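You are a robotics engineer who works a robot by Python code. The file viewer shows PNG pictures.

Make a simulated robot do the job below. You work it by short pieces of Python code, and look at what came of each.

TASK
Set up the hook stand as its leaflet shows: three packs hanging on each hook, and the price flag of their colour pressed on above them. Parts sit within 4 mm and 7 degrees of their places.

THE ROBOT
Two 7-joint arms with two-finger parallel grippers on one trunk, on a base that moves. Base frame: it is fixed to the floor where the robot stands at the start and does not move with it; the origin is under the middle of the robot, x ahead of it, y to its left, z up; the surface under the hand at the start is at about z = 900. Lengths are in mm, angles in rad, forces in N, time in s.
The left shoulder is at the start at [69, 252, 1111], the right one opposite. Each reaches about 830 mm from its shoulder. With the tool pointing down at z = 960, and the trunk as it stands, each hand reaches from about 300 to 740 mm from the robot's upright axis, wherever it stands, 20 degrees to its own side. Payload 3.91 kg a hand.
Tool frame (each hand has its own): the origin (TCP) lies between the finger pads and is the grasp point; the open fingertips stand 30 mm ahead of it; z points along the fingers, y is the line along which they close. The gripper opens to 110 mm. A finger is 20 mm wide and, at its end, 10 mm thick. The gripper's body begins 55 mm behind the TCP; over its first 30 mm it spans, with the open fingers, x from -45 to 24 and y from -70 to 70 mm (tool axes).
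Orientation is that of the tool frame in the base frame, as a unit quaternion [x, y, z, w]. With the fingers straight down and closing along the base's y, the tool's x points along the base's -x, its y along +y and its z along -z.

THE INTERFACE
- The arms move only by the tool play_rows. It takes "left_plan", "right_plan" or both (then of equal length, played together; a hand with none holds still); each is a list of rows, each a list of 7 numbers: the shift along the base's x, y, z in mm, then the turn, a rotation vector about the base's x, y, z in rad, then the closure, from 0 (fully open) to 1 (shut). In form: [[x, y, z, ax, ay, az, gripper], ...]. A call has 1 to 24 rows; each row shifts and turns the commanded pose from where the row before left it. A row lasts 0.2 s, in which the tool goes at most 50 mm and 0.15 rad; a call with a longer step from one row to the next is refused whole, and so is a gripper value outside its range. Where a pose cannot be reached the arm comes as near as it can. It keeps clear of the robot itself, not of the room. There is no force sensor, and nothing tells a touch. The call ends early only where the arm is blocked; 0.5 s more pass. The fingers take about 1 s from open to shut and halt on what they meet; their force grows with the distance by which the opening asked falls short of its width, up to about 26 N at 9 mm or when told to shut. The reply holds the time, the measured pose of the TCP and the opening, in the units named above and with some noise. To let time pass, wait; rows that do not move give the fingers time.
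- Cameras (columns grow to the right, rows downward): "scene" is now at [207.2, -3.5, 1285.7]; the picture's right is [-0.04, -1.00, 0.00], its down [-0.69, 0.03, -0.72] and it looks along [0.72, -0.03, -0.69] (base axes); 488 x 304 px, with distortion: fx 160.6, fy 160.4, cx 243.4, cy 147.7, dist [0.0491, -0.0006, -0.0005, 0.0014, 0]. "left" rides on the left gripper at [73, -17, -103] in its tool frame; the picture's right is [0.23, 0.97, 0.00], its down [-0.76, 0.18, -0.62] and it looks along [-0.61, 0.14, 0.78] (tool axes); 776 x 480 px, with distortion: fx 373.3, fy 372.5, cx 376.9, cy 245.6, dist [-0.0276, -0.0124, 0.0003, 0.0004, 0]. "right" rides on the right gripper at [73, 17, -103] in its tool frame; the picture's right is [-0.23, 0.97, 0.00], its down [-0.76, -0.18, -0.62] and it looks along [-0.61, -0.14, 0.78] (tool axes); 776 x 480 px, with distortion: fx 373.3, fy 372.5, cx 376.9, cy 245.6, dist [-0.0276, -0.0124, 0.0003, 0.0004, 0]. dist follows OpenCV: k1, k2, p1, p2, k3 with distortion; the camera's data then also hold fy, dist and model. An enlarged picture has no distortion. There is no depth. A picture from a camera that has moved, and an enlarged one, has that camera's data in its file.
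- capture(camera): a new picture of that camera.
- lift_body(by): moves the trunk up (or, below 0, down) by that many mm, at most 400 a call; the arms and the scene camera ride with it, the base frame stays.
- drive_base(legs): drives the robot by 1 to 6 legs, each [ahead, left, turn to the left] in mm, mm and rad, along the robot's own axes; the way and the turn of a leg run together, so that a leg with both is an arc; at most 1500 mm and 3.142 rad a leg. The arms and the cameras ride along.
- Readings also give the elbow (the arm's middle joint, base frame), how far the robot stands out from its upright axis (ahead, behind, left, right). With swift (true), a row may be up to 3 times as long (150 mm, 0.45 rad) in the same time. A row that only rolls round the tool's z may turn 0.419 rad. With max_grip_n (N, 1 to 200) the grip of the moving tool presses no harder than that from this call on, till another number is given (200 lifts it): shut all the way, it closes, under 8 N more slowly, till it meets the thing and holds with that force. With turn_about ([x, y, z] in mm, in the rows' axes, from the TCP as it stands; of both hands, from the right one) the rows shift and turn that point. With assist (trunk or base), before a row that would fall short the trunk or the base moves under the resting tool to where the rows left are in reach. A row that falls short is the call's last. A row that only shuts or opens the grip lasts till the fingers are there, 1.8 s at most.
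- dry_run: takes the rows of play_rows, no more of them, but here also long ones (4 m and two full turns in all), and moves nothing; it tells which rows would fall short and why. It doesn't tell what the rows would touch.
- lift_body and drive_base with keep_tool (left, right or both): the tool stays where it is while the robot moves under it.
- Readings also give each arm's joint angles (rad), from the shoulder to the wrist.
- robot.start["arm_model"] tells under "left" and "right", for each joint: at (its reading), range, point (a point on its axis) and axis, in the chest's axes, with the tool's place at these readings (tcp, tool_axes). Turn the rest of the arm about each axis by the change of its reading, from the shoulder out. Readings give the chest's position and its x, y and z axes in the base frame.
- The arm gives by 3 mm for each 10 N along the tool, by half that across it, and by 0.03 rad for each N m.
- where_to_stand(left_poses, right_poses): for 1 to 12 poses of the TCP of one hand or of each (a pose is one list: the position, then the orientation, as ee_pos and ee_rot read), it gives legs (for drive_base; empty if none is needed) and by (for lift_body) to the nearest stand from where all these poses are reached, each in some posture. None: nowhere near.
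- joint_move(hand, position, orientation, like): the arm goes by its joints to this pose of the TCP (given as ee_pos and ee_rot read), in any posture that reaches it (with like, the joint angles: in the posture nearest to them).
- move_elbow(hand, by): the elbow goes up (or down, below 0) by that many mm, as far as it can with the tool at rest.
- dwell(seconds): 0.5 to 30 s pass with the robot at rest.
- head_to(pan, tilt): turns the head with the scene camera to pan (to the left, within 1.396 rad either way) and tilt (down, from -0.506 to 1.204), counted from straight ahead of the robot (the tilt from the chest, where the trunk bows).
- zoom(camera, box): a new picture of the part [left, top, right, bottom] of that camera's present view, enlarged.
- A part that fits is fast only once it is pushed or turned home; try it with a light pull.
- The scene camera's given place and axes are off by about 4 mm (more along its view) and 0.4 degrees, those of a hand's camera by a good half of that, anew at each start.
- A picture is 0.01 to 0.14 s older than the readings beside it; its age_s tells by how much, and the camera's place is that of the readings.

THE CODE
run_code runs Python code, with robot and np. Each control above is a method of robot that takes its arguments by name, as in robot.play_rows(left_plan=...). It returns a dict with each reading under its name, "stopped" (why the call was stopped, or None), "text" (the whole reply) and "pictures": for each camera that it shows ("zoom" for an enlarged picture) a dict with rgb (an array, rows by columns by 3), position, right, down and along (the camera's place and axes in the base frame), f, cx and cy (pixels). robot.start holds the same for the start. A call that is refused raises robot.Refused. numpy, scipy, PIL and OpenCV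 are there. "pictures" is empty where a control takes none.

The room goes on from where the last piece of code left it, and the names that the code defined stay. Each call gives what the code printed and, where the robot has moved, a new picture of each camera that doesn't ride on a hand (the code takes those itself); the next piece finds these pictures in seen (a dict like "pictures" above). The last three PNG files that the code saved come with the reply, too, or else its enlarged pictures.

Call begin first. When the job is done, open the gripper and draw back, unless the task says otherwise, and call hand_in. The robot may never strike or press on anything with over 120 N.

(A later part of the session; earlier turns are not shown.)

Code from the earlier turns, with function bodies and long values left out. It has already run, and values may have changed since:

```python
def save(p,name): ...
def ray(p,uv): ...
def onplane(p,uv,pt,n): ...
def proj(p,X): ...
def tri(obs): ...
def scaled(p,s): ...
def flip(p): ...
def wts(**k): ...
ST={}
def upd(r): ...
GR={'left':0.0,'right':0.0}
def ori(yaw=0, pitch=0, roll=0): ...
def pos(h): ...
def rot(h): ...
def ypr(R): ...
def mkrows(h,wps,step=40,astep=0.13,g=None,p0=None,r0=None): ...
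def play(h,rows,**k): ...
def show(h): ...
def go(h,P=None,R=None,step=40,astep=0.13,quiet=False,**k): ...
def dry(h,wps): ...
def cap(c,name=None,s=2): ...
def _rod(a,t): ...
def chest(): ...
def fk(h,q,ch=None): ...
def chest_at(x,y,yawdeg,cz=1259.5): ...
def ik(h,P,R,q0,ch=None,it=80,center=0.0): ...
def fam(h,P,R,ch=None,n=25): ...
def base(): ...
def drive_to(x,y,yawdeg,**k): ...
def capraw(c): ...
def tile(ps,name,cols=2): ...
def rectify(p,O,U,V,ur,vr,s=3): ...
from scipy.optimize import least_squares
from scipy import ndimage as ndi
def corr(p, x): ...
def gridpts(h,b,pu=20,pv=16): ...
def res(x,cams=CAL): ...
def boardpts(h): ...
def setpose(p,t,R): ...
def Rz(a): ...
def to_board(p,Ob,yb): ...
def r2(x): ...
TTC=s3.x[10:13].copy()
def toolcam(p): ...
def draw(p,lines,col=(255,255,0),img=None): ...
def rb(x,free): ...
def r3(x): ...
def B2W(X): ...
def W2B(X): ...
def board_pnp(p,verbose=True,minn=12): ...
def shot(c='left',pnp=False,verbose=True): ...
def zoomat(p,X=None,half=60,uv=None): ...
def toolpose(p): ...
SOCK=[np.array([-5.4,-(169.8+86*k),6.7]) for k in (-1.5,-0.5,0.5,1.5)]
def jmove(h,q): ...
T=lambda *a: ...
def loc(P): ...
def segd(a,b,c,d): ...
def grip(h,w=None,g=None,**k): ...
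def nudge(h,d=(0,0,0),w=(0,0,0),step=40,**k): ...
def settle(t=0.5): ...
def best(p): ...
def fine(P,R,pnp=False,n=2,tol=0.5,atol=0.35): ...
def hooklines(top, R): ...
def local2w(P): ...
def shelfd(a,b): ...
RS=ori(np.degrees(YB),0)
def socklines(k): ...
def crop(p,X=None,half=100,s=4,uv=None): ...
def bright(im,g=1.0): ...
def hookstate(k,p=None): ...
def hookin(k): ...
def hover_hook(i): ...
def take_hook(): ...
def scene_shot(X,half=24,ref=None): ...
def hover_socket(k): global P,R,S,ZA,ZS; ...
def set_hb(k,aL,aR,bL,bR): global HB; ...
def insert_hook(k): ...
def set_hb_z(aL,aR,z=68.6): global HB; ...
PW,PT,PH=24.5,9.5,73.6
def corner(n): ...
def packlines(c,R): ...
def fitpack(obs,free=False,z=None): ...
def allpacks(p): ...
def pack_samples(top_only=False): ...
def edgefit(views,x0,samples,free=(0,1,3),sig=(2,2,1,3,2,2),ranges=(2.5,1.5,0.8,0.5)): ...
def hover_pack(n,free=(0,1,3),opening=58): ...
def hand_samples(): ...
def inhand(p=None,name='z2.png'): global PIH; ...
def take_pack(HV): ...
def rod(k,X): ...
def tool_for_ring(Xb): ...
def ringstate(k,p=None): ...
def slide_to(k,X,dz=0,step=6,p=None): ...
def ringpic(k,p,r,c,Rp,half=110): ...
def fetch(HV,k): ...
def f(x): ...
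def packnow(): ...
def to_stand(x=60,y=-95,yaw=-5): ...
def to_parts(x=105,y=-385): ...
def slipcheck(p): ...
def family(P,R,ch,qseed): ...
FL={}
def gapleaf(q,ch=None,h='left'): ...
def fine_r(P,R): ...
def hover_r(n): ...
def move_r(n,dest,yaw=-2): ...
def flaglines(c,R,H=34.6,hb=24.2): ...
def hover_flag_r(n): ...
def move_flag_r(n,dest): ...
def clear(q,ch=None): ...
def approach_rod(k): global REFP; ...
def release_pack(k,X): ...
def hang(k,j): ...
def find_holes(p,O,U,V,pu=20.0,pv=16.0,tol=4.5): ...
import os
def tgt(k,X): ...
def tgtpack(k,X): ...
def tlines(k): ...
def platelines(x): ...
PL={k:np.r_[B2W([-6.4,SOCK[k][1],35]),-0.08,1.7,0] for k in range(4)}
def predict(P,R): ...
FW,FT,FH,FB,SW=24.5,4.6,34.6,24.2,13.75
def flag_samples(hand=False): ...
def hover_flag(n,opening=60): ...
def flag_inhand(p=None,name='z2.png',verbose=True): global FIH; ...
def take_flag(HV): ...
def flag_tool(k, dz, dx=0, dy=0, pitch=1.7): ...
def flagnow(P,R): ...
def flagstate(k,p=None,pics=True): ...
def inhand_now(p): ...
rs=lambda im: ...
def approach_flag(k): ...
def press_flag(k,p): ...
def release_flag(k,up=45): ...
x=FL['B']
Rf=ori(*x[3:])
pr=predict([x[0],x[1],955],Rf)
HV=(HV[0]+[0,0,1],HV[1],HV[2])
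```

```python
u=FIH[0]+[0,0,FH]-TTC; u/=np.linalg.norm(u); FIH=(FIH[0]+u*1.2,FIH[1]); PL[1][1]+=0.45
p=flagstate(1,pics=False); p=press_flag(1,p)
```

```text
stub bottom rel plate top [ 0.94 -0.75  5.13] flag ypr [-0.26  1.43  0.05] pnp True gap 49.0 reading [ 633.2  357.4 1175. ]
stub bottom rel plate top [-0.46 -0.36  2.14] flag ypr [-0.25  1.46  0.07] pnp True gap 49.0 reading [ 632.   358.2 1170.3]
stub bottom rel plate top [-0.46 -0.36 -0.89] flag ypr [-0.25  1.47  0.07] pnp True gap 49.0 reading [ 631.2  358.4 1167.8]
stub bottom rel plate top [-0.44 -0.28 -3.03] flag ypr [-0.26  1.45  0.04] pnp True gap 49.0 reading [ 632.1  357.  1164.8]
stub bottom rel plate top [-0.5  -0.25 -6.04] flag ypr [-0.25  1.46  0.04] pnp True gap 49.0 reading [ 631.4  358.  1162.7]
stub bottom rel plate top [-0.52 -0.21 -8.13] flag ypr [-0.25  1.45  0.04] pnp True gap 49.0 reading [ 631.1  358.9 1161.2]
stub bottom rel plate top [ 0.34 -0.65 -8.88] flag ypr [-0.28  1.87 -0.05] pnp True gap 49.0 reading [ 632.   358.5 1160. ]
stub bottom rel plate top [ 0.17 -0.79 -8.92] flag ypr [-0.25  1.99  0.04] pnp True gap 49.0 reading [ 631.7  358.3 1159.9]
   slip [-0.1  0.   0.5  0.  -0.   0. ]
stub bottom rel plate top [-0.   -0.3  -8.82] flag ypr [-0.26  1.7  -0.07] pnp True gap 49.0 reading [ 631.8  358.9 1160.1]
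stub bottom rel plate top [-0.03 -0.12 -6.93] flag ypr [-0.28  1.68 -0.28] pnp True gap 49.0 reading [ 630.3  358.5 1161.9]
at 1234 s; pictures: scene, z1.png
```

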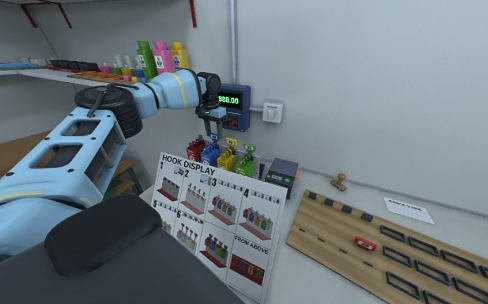

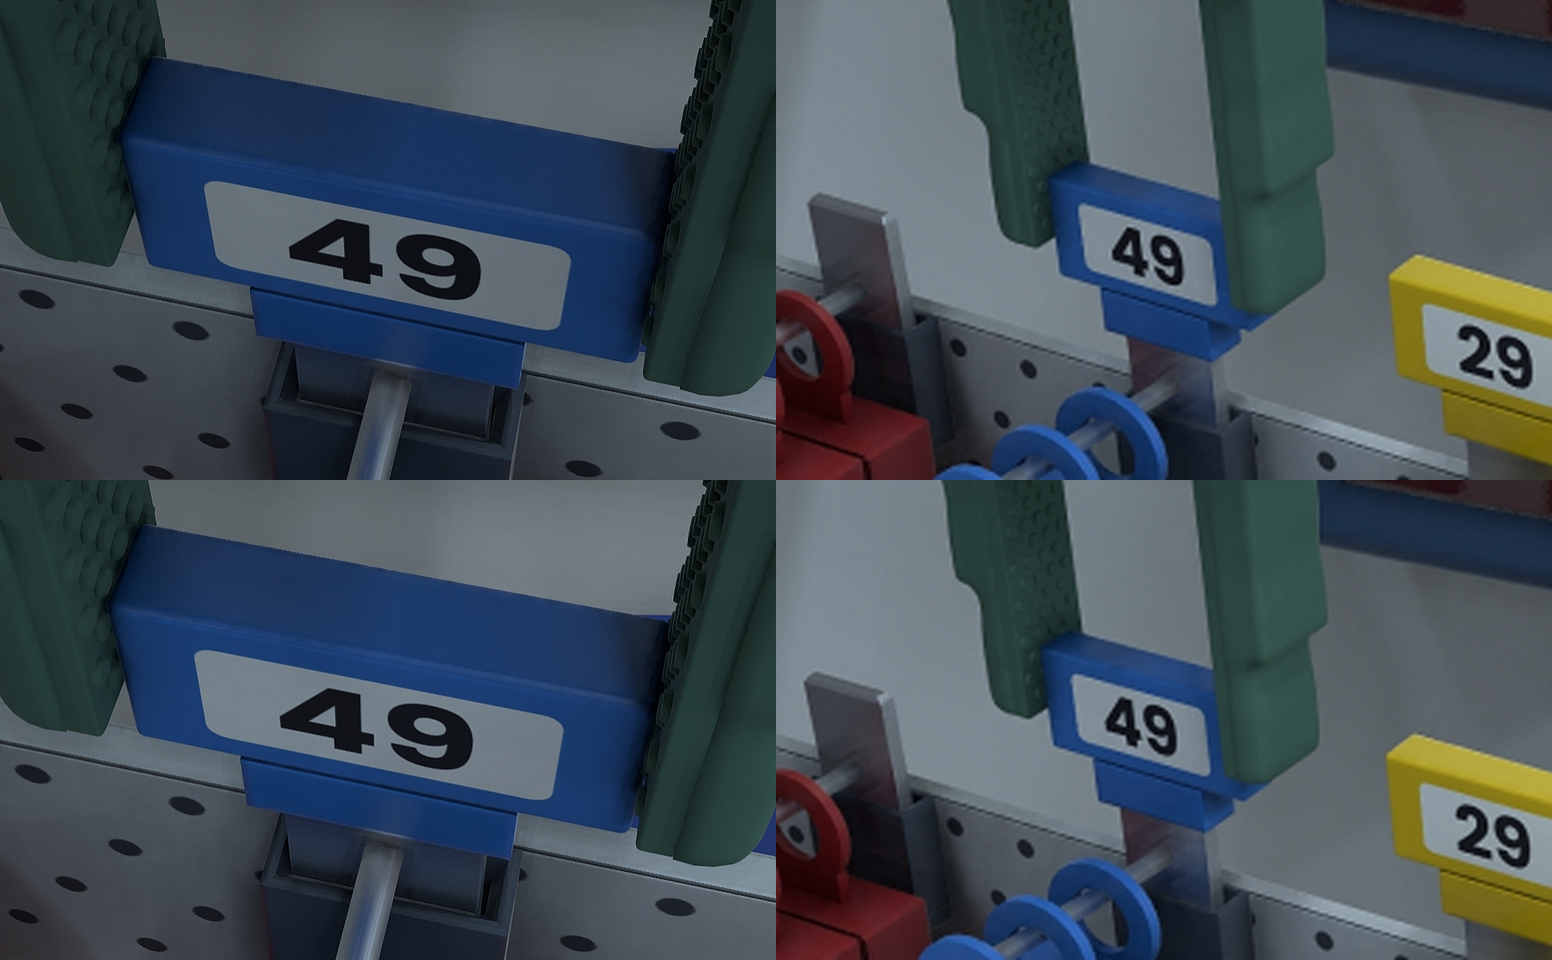

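```python
release_flag(1); os.replace('z1.png','z3.png')
to_parts(105,-425)
x=FL['R']; Rf=ori(*x[3:]); GR['left']=1-60/110
go('left',[x[0],x[1],1170],Rf); print(clear(ST['left_joint angles']))
pr=predict([x[0],x[1],955],Rf); print(pr)
if min(pr[0][-1])<65:
    r=upd(robot.move_elbow(hand='left',by=40)); print(r['stopped'],clear(ST['left_joint angles']))
HV=hover_flag('R'); print(HV); print(predict(pos('left')-[0,0,45],Rf))
```

```text
stub bottom rel plate top [-0.09 -0.27 -8.85] flag ypr [-0.26  1.81 -0.08] pnp True gap 49.0 reading [ 631.7  358.2 1159.6]
stub bottom rel plate top [-0.06 -0.22 -8.82] flag ypr [-0.28  1.74 -0.15] pnp True gap 49.0 reading [ 631.7  358.3 1159.7]
gap 61.9
pnp n 56 shift [-0.44  0.22  0.63] rms 0.11
base [ 104.8 -424.8] yaw -19.9 t 1245.8 out [511.0, 280.0, 582.0, 472.0]
left pos [ 685.1 -176.  1279.4] ypr [-8.1 -0.2  0.1] gap 61.9 elbow [ 444.1   -7.1 1380.4] q [2.38, 0.97, -1.94, 1.37, 1.89, -1.84, 0.58]
left pos [ 588.5 -244.8 1170.1] ypr [-2.2  0.3 -0.1] gap 60.0 elbow [ 436.9   24.5 1343.6] q [2.33, 1.1, -2.0, 1.96, 1.86, -1.59, 1.12]
leaf 116/116/206 shelf 521
([[108, 107, 201], [100, 99, 198], [92, 89, 198], [84, 79, 199], [76, 68, 202], [68, 58, 208], [59, 49, 216], [50, 40, 225]], array([ 1.9,  1.1, -2.2,  1.9,  1.5, -1.1,  1.2]))
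None leaf 151/158/206 shelf 533
leaf 102/98/199 shelf 524
fine: err [-0.17 -0.01  0.45] ang [ 0.04  0.32 -0.34] pnp None clear leaf 70/59/211 shelf 529
R fit [ 588.59 -245.64  945.5    -2.17    0.      0.  ] change [-0.51 -1.18  0.   -0.17  0.    0.  ] res 0.14
left pos [ 589.  -245.1 1000.8] ypr [-2.4 -0.3  0.1] gap 60.0 elbow [ 459.6   17.5 1297.8] q [2.0, 1.07, -2.15, 1.96, 1.59, -1.22, 1.16]
(array([ -0.3,  -1.2, -45.4]), array([-0., -0.,  0.]), array([0., 0., 1.]))
([[68, 57, 213], [66, 55, 215], [64, 53, 216], [62, 51, 218], [60, 49, 220], [58, 47, 221], [56, 45, 223], [54, 43, 225]], array([ 1.9,  1. , -2.2,  1.9,  1.5, -1.1,  1.2]))
at 1253 s; pictures: scene, z3.png, z1.png
```

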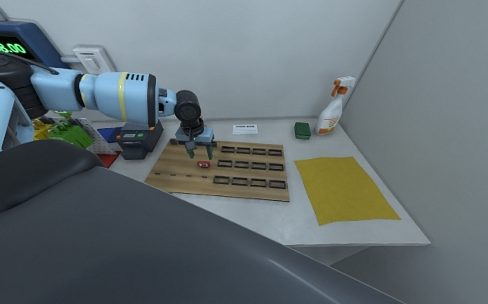

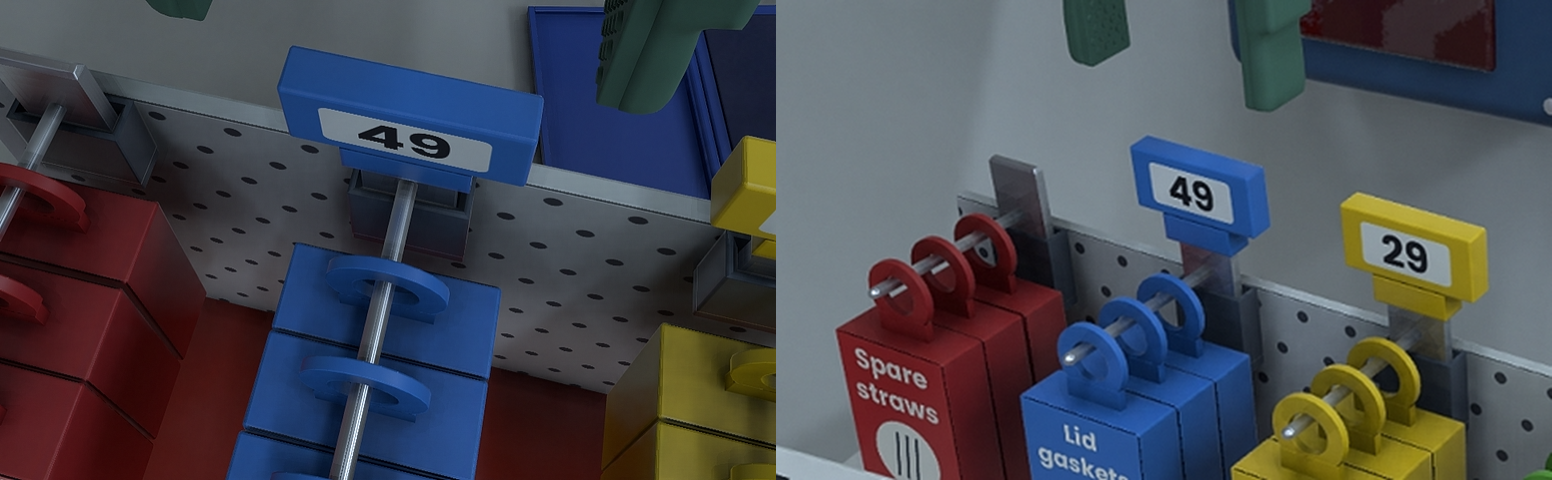

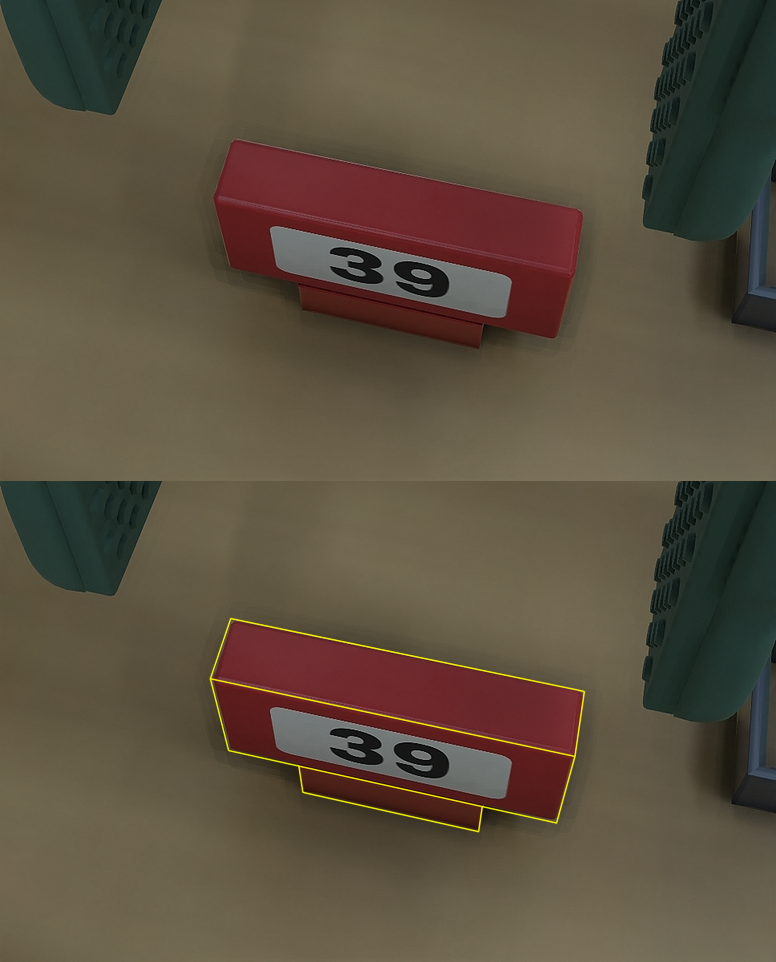

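```python
HV=(HV[0]+[0,0,1],HV[1],HV[2]); ZF=take_flag(HV)
to_stand(); print(clear(ST['left_joint angles']))
P,R=flag_tool(0,15); print(P)
go('left',[P[0]-25,385,1230],R,quiet=True); go('left',[P[0]-35,390,1190],R,quiet=True); show('left'); print(clear(ST['left_joint angles']))
pr=predict(P,R); print(pr, clear(pr[1]))
```

```text
clear leaf 53/42/224 shelf 537 [ 587.5 -245.1  956.6]
gap 49.5
gap 49.1
left pos [ 588.7 -247.4 1071. ] ypr [-1.8  0.2  0.1] gap 49.1 elbow [ 445.7   22.9 1313.5] q [2.12, 1.1, -2.07, 2.0, 1.69, -1.38, 1.16]
in hand [  0.28   0.19 -12.16  -0.03   0.96   0.03] change [ 0.28 -0.31 -2.16 -0.03  0.96  0.03] res 0.08
base [ 60.1 -93.6] yaw -4.7 t 1267.2 out [509.0, 280.0, 583.0, 472.0]
left pos [ 554.   298.4 1279.3] ypr [ 7.3 -0.4 -0.1] gap 49.1 elbow [ 281.9  399.9 1376.4] q [2.35, 0.98, -1.9, 1.36, 1.88, -1.86, 0.58]
leaf 186/181/194 shelf 217
[ 631.5  443.9 1182.9]
left pos [ 596.3  387.  1189.5] ypr [-0.1  0.7 -0.3] gap 49.1 elbow [ 290.9  409.7 1335.2] q [2.15, 1.02, -1.93, 1.13, 1.77, -1.68, 0.16]
leaf 146/126/140 shelf 146
([[144, 125, 143], [141, 124, 145], [138, 123, 148], [136, 121, 151], [132, 120, 154], [129, 118, 157], [125, 115, 160], [120, 112, 163]], array([ 2. ,  0.8, -1.9,  0.6,  1.8, -1.7, -0.2])) leaf 119/111/163 shelf 106
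at 1270 s; pictures: scene, z2.png
```

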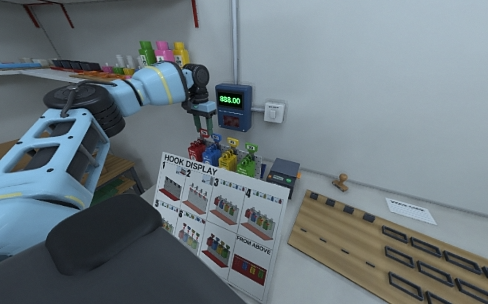

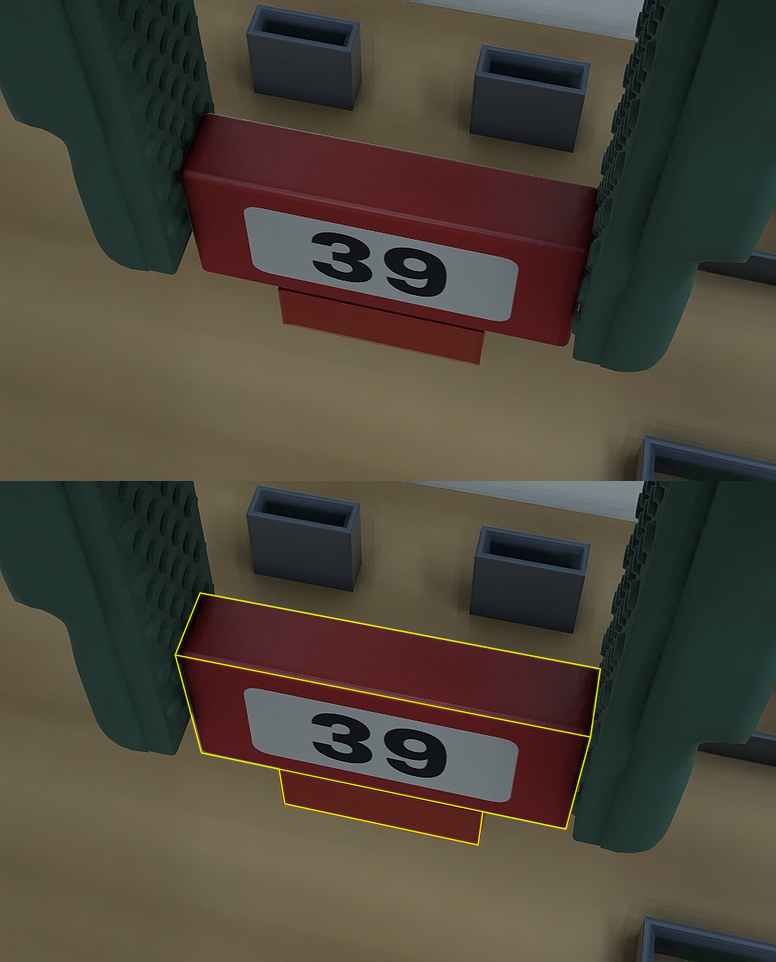

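```python
go('left',[P[0]-35,P[1],1186],R,quiet=True,step=20); print(clear(ST['left_joint angles']))
go('left',P,R,quiet=True,step=20); p=fine(P,R,pnp=True,n=1); settle(); p=flagstate(0,pics=False); d=p['d']
nudge('left',[-d[0],-d[1],5.5-d[2]],step=6); settle(); p=flagstate(0); show('left')
```

```text
leaf 139/120/139 shelf 101
fine: err [-0.35  0.66  0.22] ang [-0.24 -0.32  0.28] pnp True clear leaf 118/109/162 shelf 103
stub bottom rel plate top [-0.57  0.52 15.19] flag ypr [ 0.21  2.01 -0.24] pnp True gap 49.1 reading [ 632.   444.7 1182.4]
stub bottom rel plate top [-0.24 -0.08  5.59] flag ypr [ 0.19  2.02 -0.27] pnp True gap 49.1 reading [ 632.2  445.3 1172.8]
left pos [ 632.2  445.3 1172.8] ypr [ 0.2  0.9 -0.2] gap 49.1 elbow [ 331.5  372.4 1322.1] q [2.01, 0.87, -1.88, 0.66, 1.75, -1.67, -0.14]
at 1275 s; pictures: scene, z1.png
```

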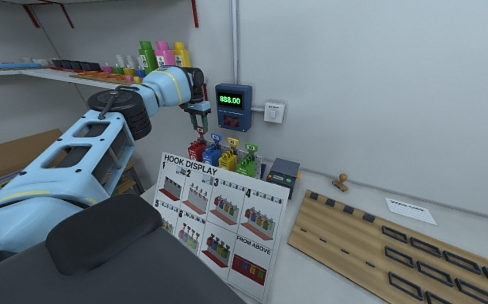

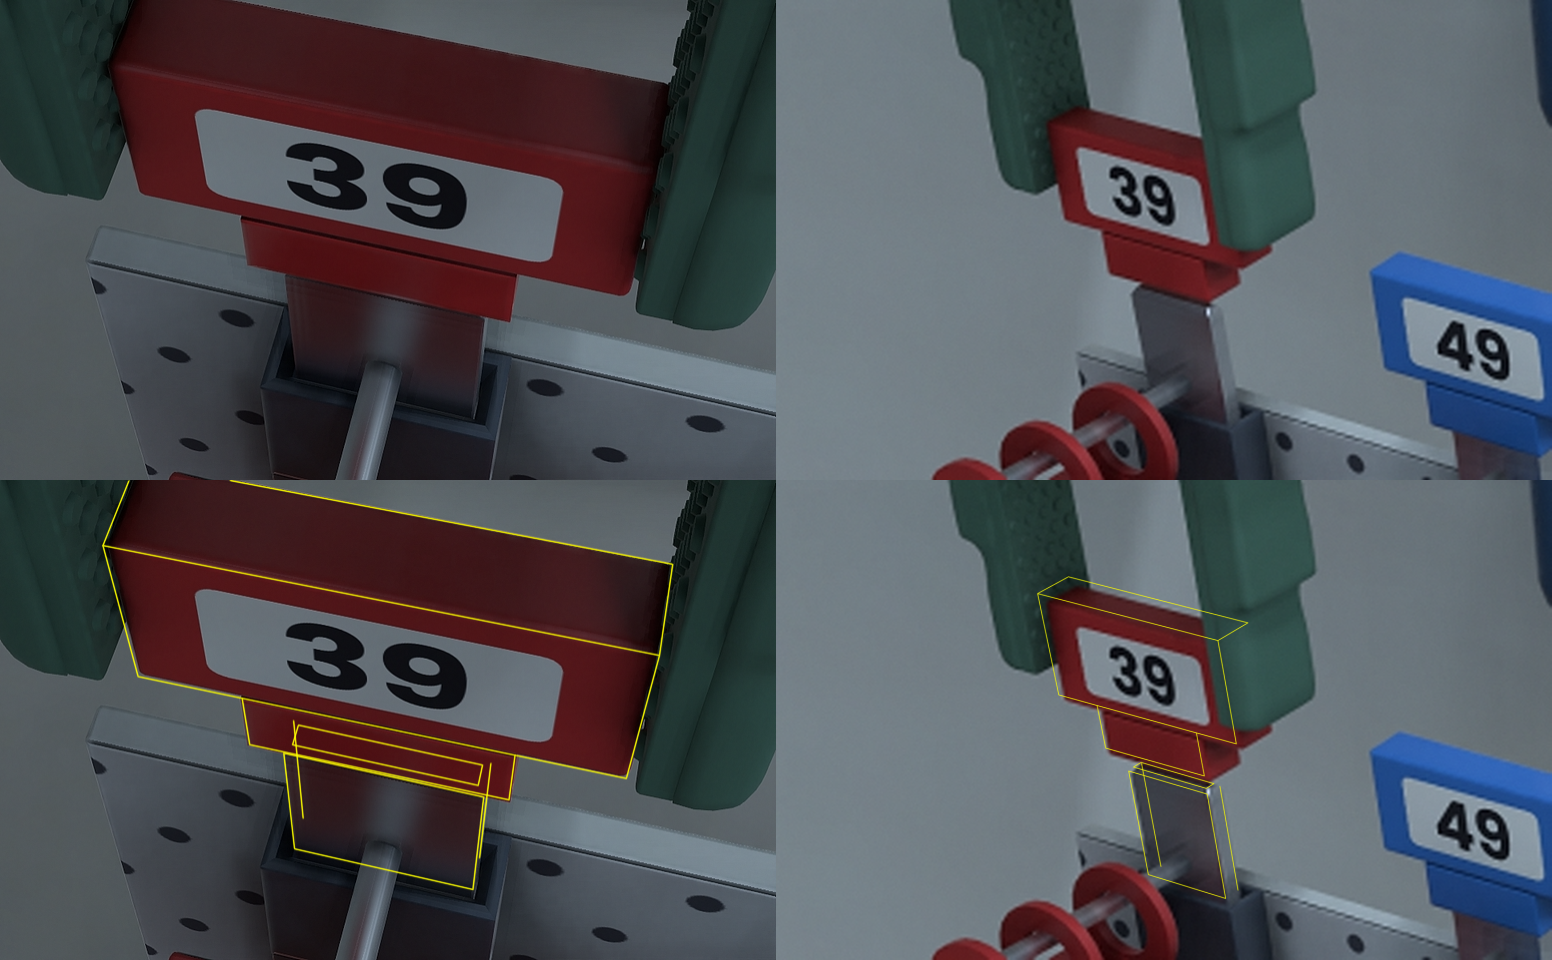

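```python
u=FIH[0]+[0,0,FH]-TTC; u/=np.linalg.norm(u); FIH=(FIH[0]+u*1.0,FIH[1]); PL[0][1]+=0.2
p=flagstate(0,pics=False); p=press_flag(0,p)
```

```text
stub bottom rel plate top [ 0.21 -0.19  4.71] flag ypr [ 0.18  2.02 -0.27] pnp True gap 49.1 reading [ 632.2  445.3 1172.8]
stub bottom rel plate top [ 0.18 -0.19  2.68] flag ypr [ 0.19  2.03 -0.26] pnp True gap 49.1 reading [ 631.1  444.6 1170.2]
stub bottom rel plate top [ 0.29 -0.52 -0.11] flag ypr [ 0.17  2.04 -0.26] pnp True gap 49.1 reading [ 631.5  443.7 1169.5]
stub bottom rel plate top [-0.12 -0.5  -1.95] flag ypr [ 0.21  1.96 -0.23] pnp True gap 49.1 reading [ 631.4  444.5 1166.3]
stub bottom rel plate top [-0.13 -0.45 -5.05] flag ypr [ 0.19  2.   -0.26] pnp True gap 49.1 reading [ 630.5  443.9 1164.2]
stub bottom rel plate top [-0.16 -0.49 -7.04] flag ypr [ 0.2   2.01 -0.22] pnp True gap 49.1 reading [ 630.7  444.1 1161.6]
stub bottom rel plate top [ 0.33 -0.52 -8.86] flag ypr [ 0.23  2.24 -0.07] pnp True gap 49.1 reading [ 631.2  443.9 1159. ]
stub bottom rel plate top [ 0.09 -0.61 -8.94] flag ypr [ 0.2   2.5  -0.02] pnp True gap 49.1 reading [ 630.7  443.8 1158.9]
   slip [ 1.6  0.  -1.9  0.  -1.3  0. ]
stub bottom rel plate top [ 0.29 -0.24 -8.56] flag ypr [ 0.21  2.11 -0.23] pnp True gap 49.1 reading [ 631.2  444.3 1159.3]
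stub bottom rel plate top [ 0.03 -0.41 -6.26] flag ypr [ 0.21  2.08 -0.23] pnp True gap 49.1 reading [ 631.1  444.9 1161.7]
at 1285 s; pictures: scene, z1.png
```

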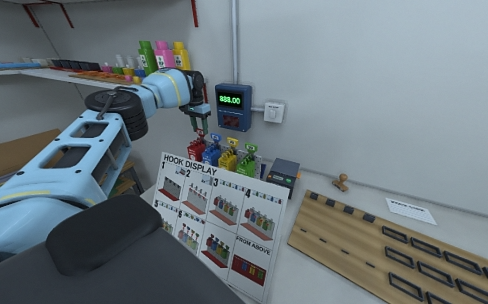

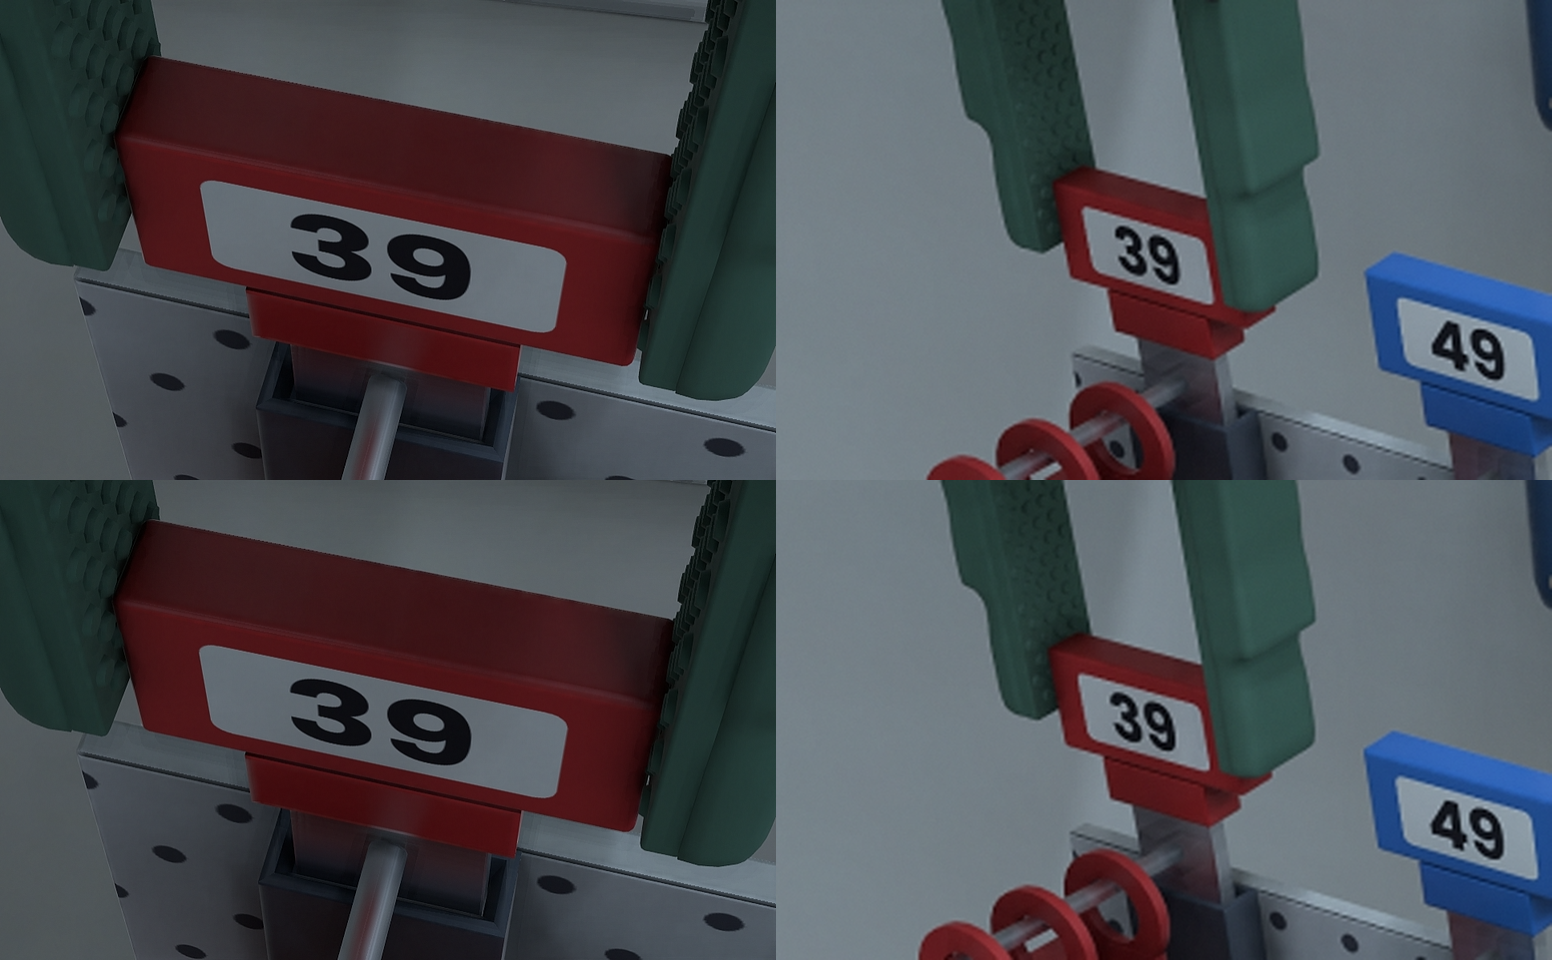

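```python
release_flag(0,up=32); os.replace('z1.png','z3.png')
P=pos('left'); go('left',[P[0]-35,P[1]-10,1192],RS,quiet=True,step=20); print(clear(ST['left_joint angles']))
go('left',[598,385,1195],RS,quiet=True,step=20); go('left',[598,368,1215],RS,quiet=True); grip('left',110); settle(); show('left')
pL=shot('left',True); save(pL,'z2.png')
z,s=scene_shot(B2W([-40,-170,5]),50); save(scaled(zoomat(s,B2W([-40,-170,5]),50),2),'z1.png')
```

```text
stub bottom rel plate top [ 0.07 -0.58 -8.94] flag ypr [ 0.23  2.2  -0.11] pnp True gap 49.1 reading [ 631.6  444.4 1159.8]
stub bottom rel plate top [-0.04 -0.6  -8.83] flag ypr [ 0.2   2.22 -0.08] pnp True gap 49.1 reading [ 631.5  444.4 1159.8]
gap 61.7
pnp n 40 shift [0.61 0.74 0.24] rms 0.09
leaf 145/127/145 shelf 108
left pos [ 597.9  369.3 1215. ] ypr [0.1 0.1 0.1] gap 110.2 elbow [ 297.5  399.9 1344.3] q [2.17, 0.98, -1.9, 1.12, 1.77, -1.74, 0.2]
pnp n 47 shift [-0.22 -0.32  1.04] rms 0.13
at 1295 s; pictures: scene, z3.png, z2.png, z1.png
```

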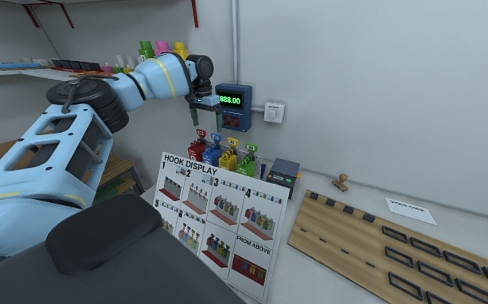

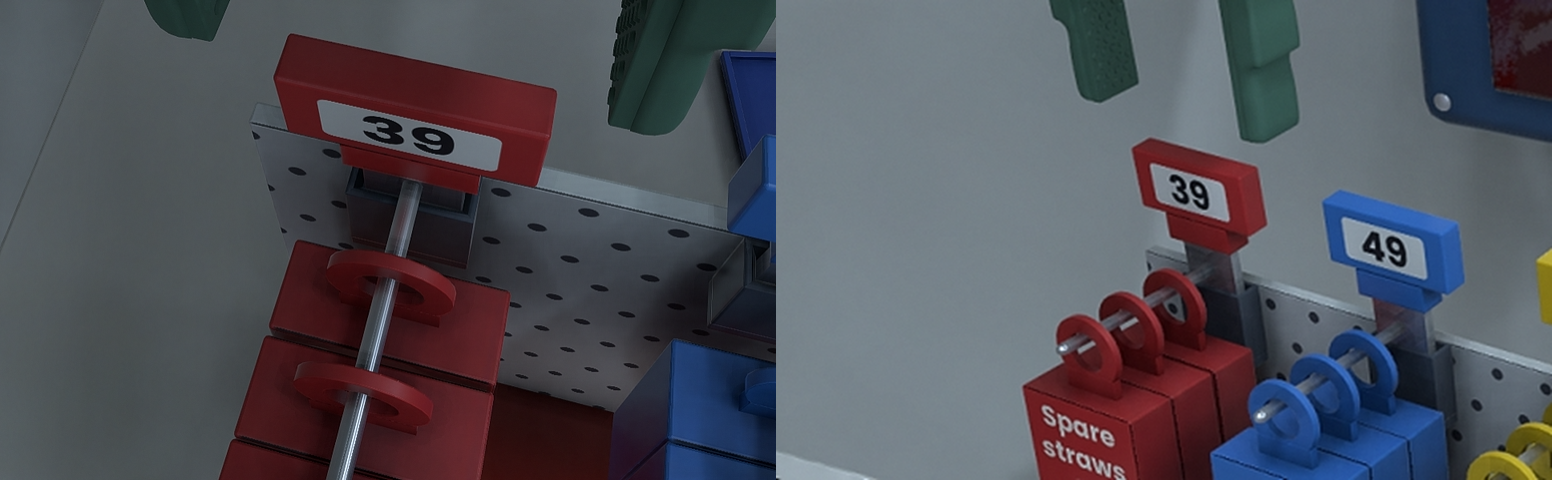

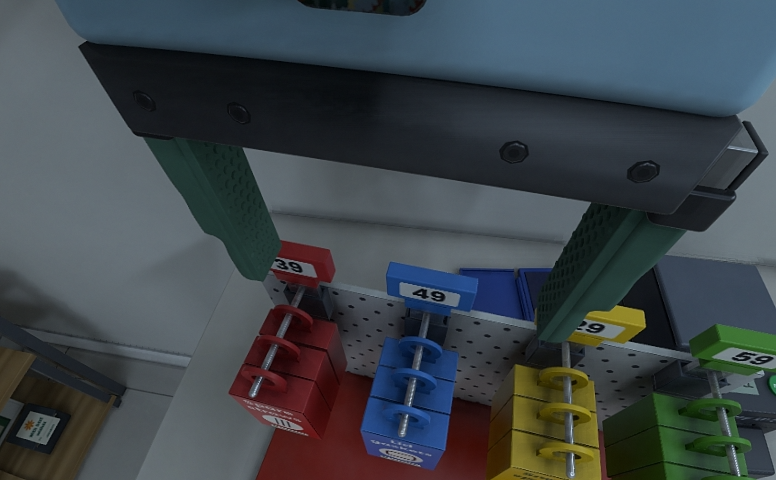

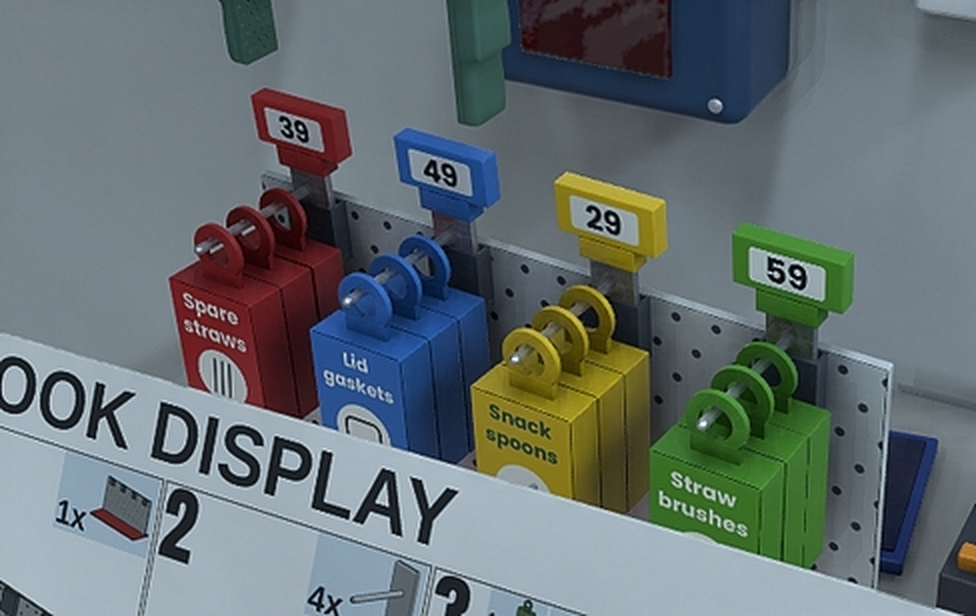

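```python
FV={k:[] for k in range(4)}; FFV={k:[] for k in range(4)}
for (x_,y_) in [(575,385),(575,300),(575,215),(575,130)]:
    go('left',[x_,y_,1225],RS,quiet=True); settle(); p=shot('left',True); print(x_,y_,p['pnp'],clear(ST['left_joint angles']))
    for k in range(4):
        if abs(B2W(SOCK[k])[1]-y_+17)<150:
            FV[k].append(zoomat(p,B2W([-55,SOCK[k][1],-25]),125)); FFV[k].append(zoomat(p,B2W([-7,SOCK[k][1],40]),80))
print({k:len(v) for k,v in FV.items()})
SV={k:scene_shot(B2W([-50,SOCK[k][1],-15]),24)[0] for k in range(4)}
SFV={k:scene_shot(B2W([-7,SOCK[k][1],40]),16)[0] for k in range(4)}
tile([rs(draw(v,tlines(1),col=(255,255,255))) for v in FV[1]]+[rs(draw(SV[1],tlines(1),col=(255,255,255)))],'z1.png')
```

```text
pnp n 47 shift [-1.39 -1.2   1.24] rms 0.07
575 385 True leaf 166/149/161 shelf 147
pnp n 44 shift [-1.17 -0.49 -0.05] rms 0.08
575 300 True leaf 161/151/158 shelf 210
pnp n 38 shift [-0.02  0.47  1.12] rms 0.17
575 215 True leaf 164/158/155 shelf 254
pnp n 26 shift [ 0.62 -1.15 -0.17] rms 0.07
575 130 True leaf 165/162/148 shelf 282
{0: 1, 1: 2, 2: 3, 3: 3}
at 1302 s; pictures: scene, z1.png
```

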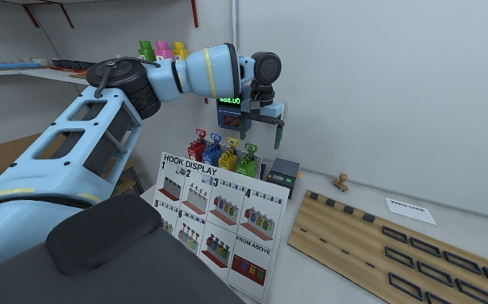

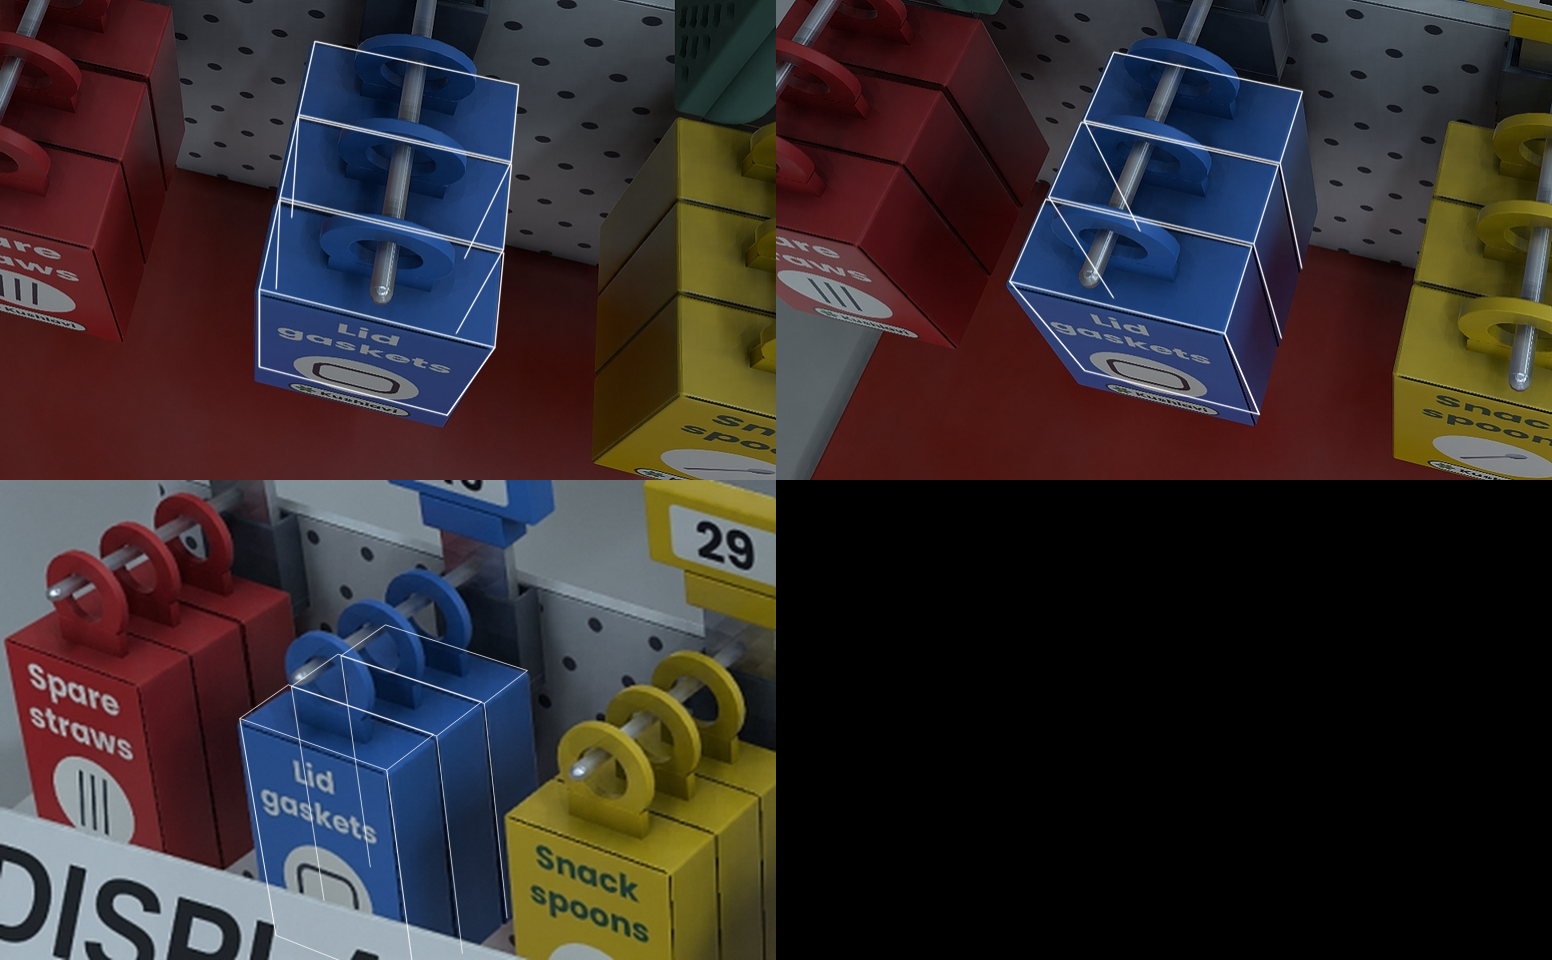

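```python
W=(255,255,255)
tile([rs(draw(FV[0][0],tlines(0),col=W)),rs(draw(SV[0],tlines(0),col=W)),rs(draw(FV[2][1],tlines(2),col=W)),rs(draw(SV[2],tlines(2),col=W)),rs(draw(FV[3][1],tlines(3),col=W)),rs(draw(SV[3],tlines(3),col=W))],'z1.png')
```

```text
at 1302 s; pictures: z1.png
```

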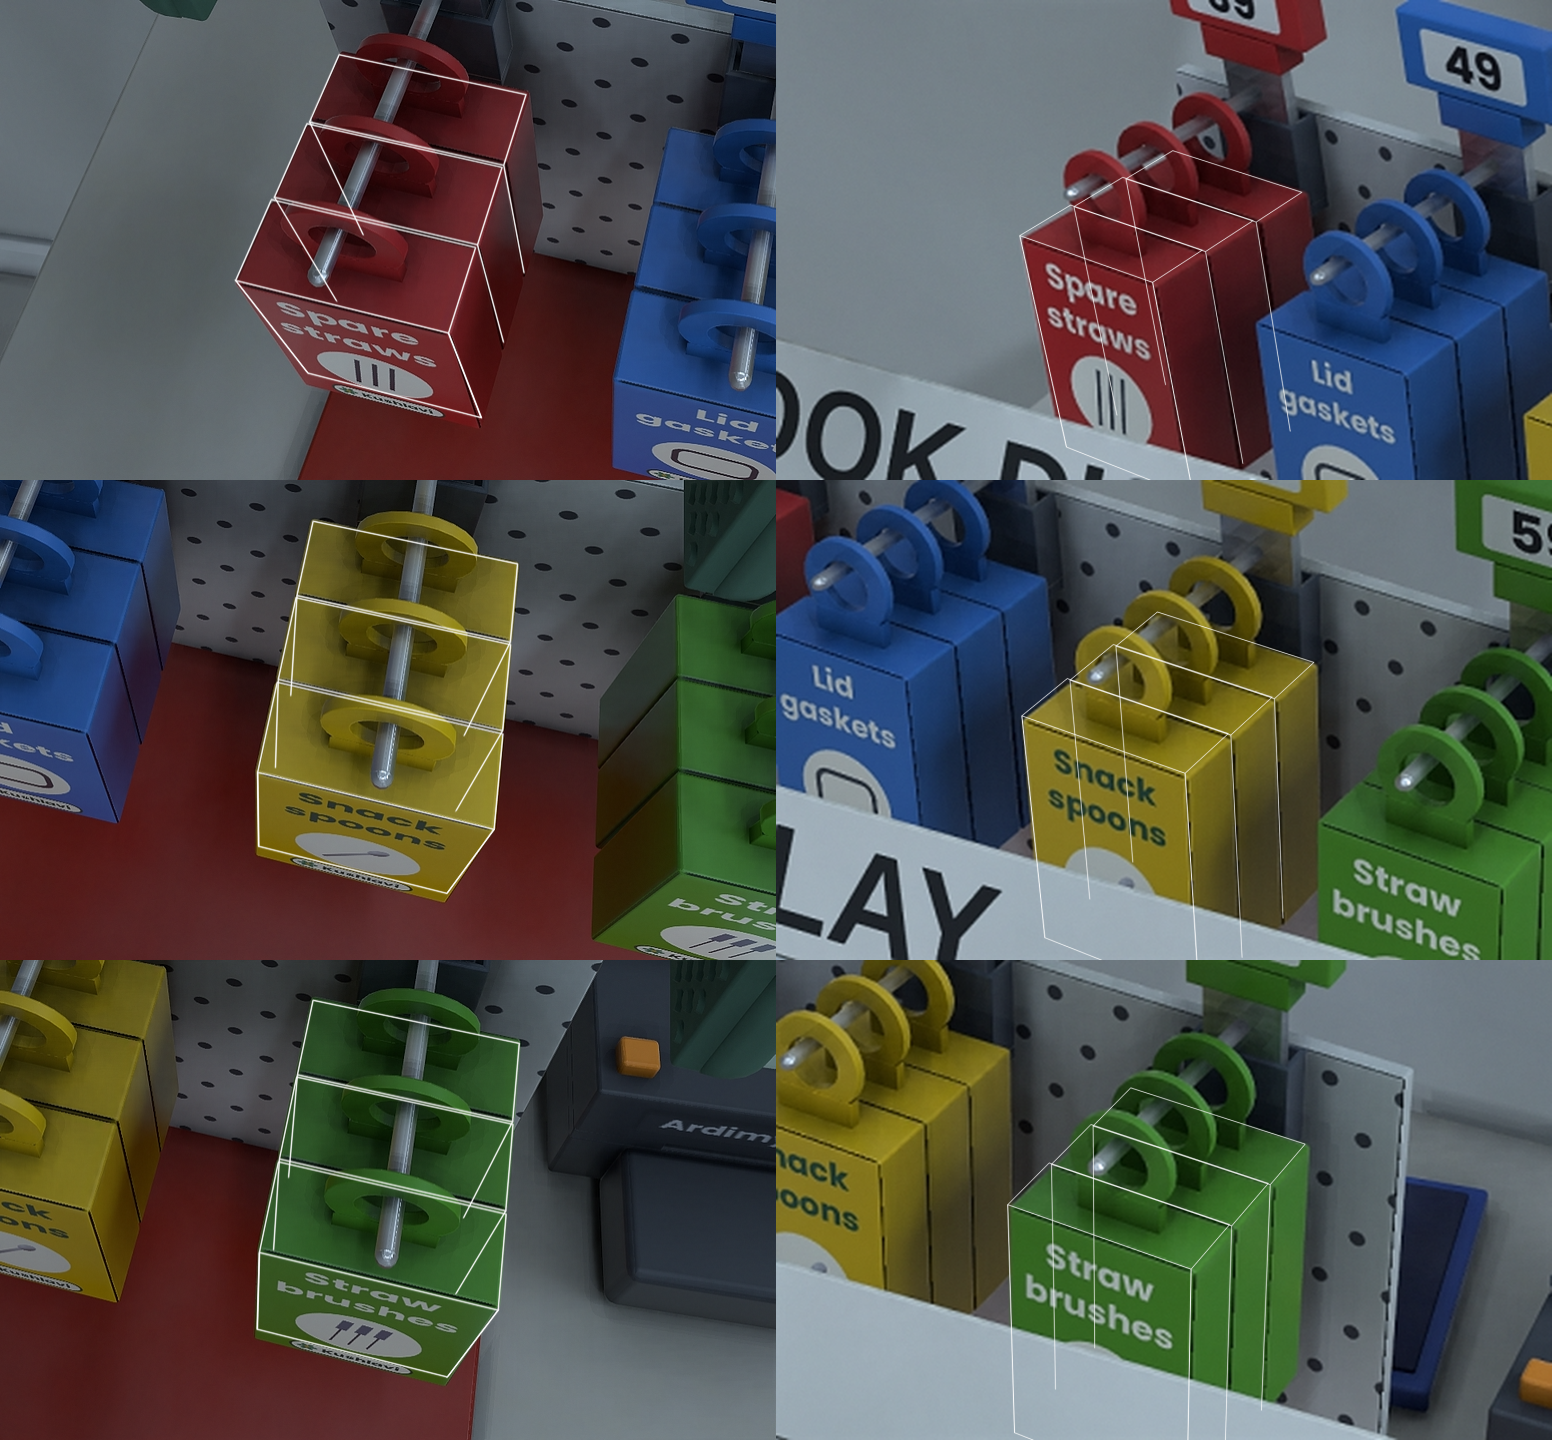

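```python
def segs(L):
    S_=[]
    for a,b,ts in L:
        a,b=np.array(a,float),np.array(b,float)
        for t in ts: S_.append((a+(b-a)*t,(b-a)/np.linalg.norm(b-a)))
    return S_
def edgefit2(vs,x0,free,sig,ranges,par=None):
    # vs: list of (view, samples)
    x=np.array(x0,float); free=list(free)
    ims=[ndi.gaussian_filter(np.log(p['rgb'].astype(float)+12),(1,1,0)) for p,_ in vs]
    for rg in ranges:
        R=ori(*x[3:]); data=[]
        for (p,sm_),im in zip(vs,ims):
            X0=np.array([s[0] for s in sm_]); T0=np.array([s[1] for s in sm_]); X=x[:3]+R.apply(X0)
            uv=proj(p,X); t=proj(p,X+R.apply(T0))-uv; t/=np.linalg.norm(t,axis=1)[:,None]; nrm=np.c_[-t[:,1],t[:,0]]
            sc=p['f']/np.linalg.norm(X.mean(0)-p['position']); ds=np.arange(-rg*sc,rg*sc+.1,0.5); prof=0
            for o in (-2,0,2):
                g=uv[:,None]+o*t[:,None]+ds[None,:,None]*nrm[:,None]
                prof=prof+np.stack([ndi.map_coordinates(im[...,c],[g[...,1],g[...,0]],order=1,mode='nearest') for c in range(3)],-1)
            gr=np.linalg.norm(np.gradient(prof,axis=1),axis=2)*np.exp(-0.5*(ds/(rg*sc))**2)
            j=gr.argmax(1); w=np.minimum(gr.max(1)/np.median(gr.max(1)),1)
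            data.append((p,X0,uv+ds[j][:,None]*nrm,nrm,w/sc))
        def f(y):
            xx=x.copy(); xx[free]=y; Rr_=ori(*xx[3:])
            return np.r_[np.concatenate([((proj(p,xx[:3]+Rr_.apply(X0))-m)*nr).sum(1)*w for p,X0,m,nr,w in data])/0.2,(y-np.array(x0)[free])/np.array(sig)[free]]
        s=least_squares(f,x[free],loss='cauchy'); x[free]=s.x
    return x,np.median(np.abs(s.fun))*0.2
C=corner
ls=np.linspace
SF=segs([(C('TFL'),C('TFR'),ls(.08,.92,12)),(C('TFL'),C('TBL'),ls(.15,.85,5)),(C('TFR'),C('TBR'),ls(.15,.85,5)),(C('TFL'),C('BFL'),ls(.1,.9,8)),(C('TFR'),C('BFR'),ls(.1,.9,8)),(C('BFL'),C('BFR'),[.04,.08,.12,.88,.92,.96])])
SS=segs([(C('TFL'),C('TFR'),ls(.08,.92,10)),(C('TFR'),C('TBR'),ls(.15,.85,5)),(C('TFL'),C('BFL'),ls(.05,.6,8)),(C('TFR'),C('BFR'),ls(.05,.6,8)),(C('TBR'),C('BBR'),ls(.05,.7,8))])
FP={}; ims=[]
for k in range(4):
    x0=np.r_[tgtpack(k,-69.1),0,-1.8,0]
    x,e=edgefit2([(v,SF) for v in FV[k]]+[(SV[k],SS)],x0,range(6),(2,2,2,3,3,3),(1.2,.9,.6,.5)); FP[k]=x
    cen=x[:3]+ori(*x[3:]).apply([0,0,PH/2]); t0=tgtpack(k,-69.1)-[0,0,PH/2]
    with np.printoptions(precision=2): print(k,'top',x[:3]-tgtpack(k,-69.1),'ypr',x[3:],'centre',cen-t0,'res %.2f'%e)
    ims+=[rs(draw(FV[k][min(1,len(FV[k])-1)],packlines(x[:3],ori(*x[3:])),col=W)),rs(draw(SV[k],packlines(x[:3],ori(*x[3:])),col=W))]
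tile(ims[:4],'z1.png'); tile(ims[4:],'z2.png')
```

```text
0 top [-0.03 -0.18 -0.76] ypr [ 0.19 -1.76  0.15] centre [-1.15 -0.09 -0.74] res 0.05
1 top [-0.37  0.33 -1.18] ypr [ 0.8  -2.26  0.43] centre [-1.82  0.58 -1.15] res 0.06
2 top [ 0.13 -0.09 -0.56] ypr [ 0.03 -1.75  0.29] centre [-1.    0.1  -0.55] res 0.05
3 top [ 0.53 -0.   -1.08] ypr [ 0.1  -1.97  0.15] centre [-0.73  0.09 -1.05] res 0.05
at 1302 s; pictures: z1.png, z2.png
```

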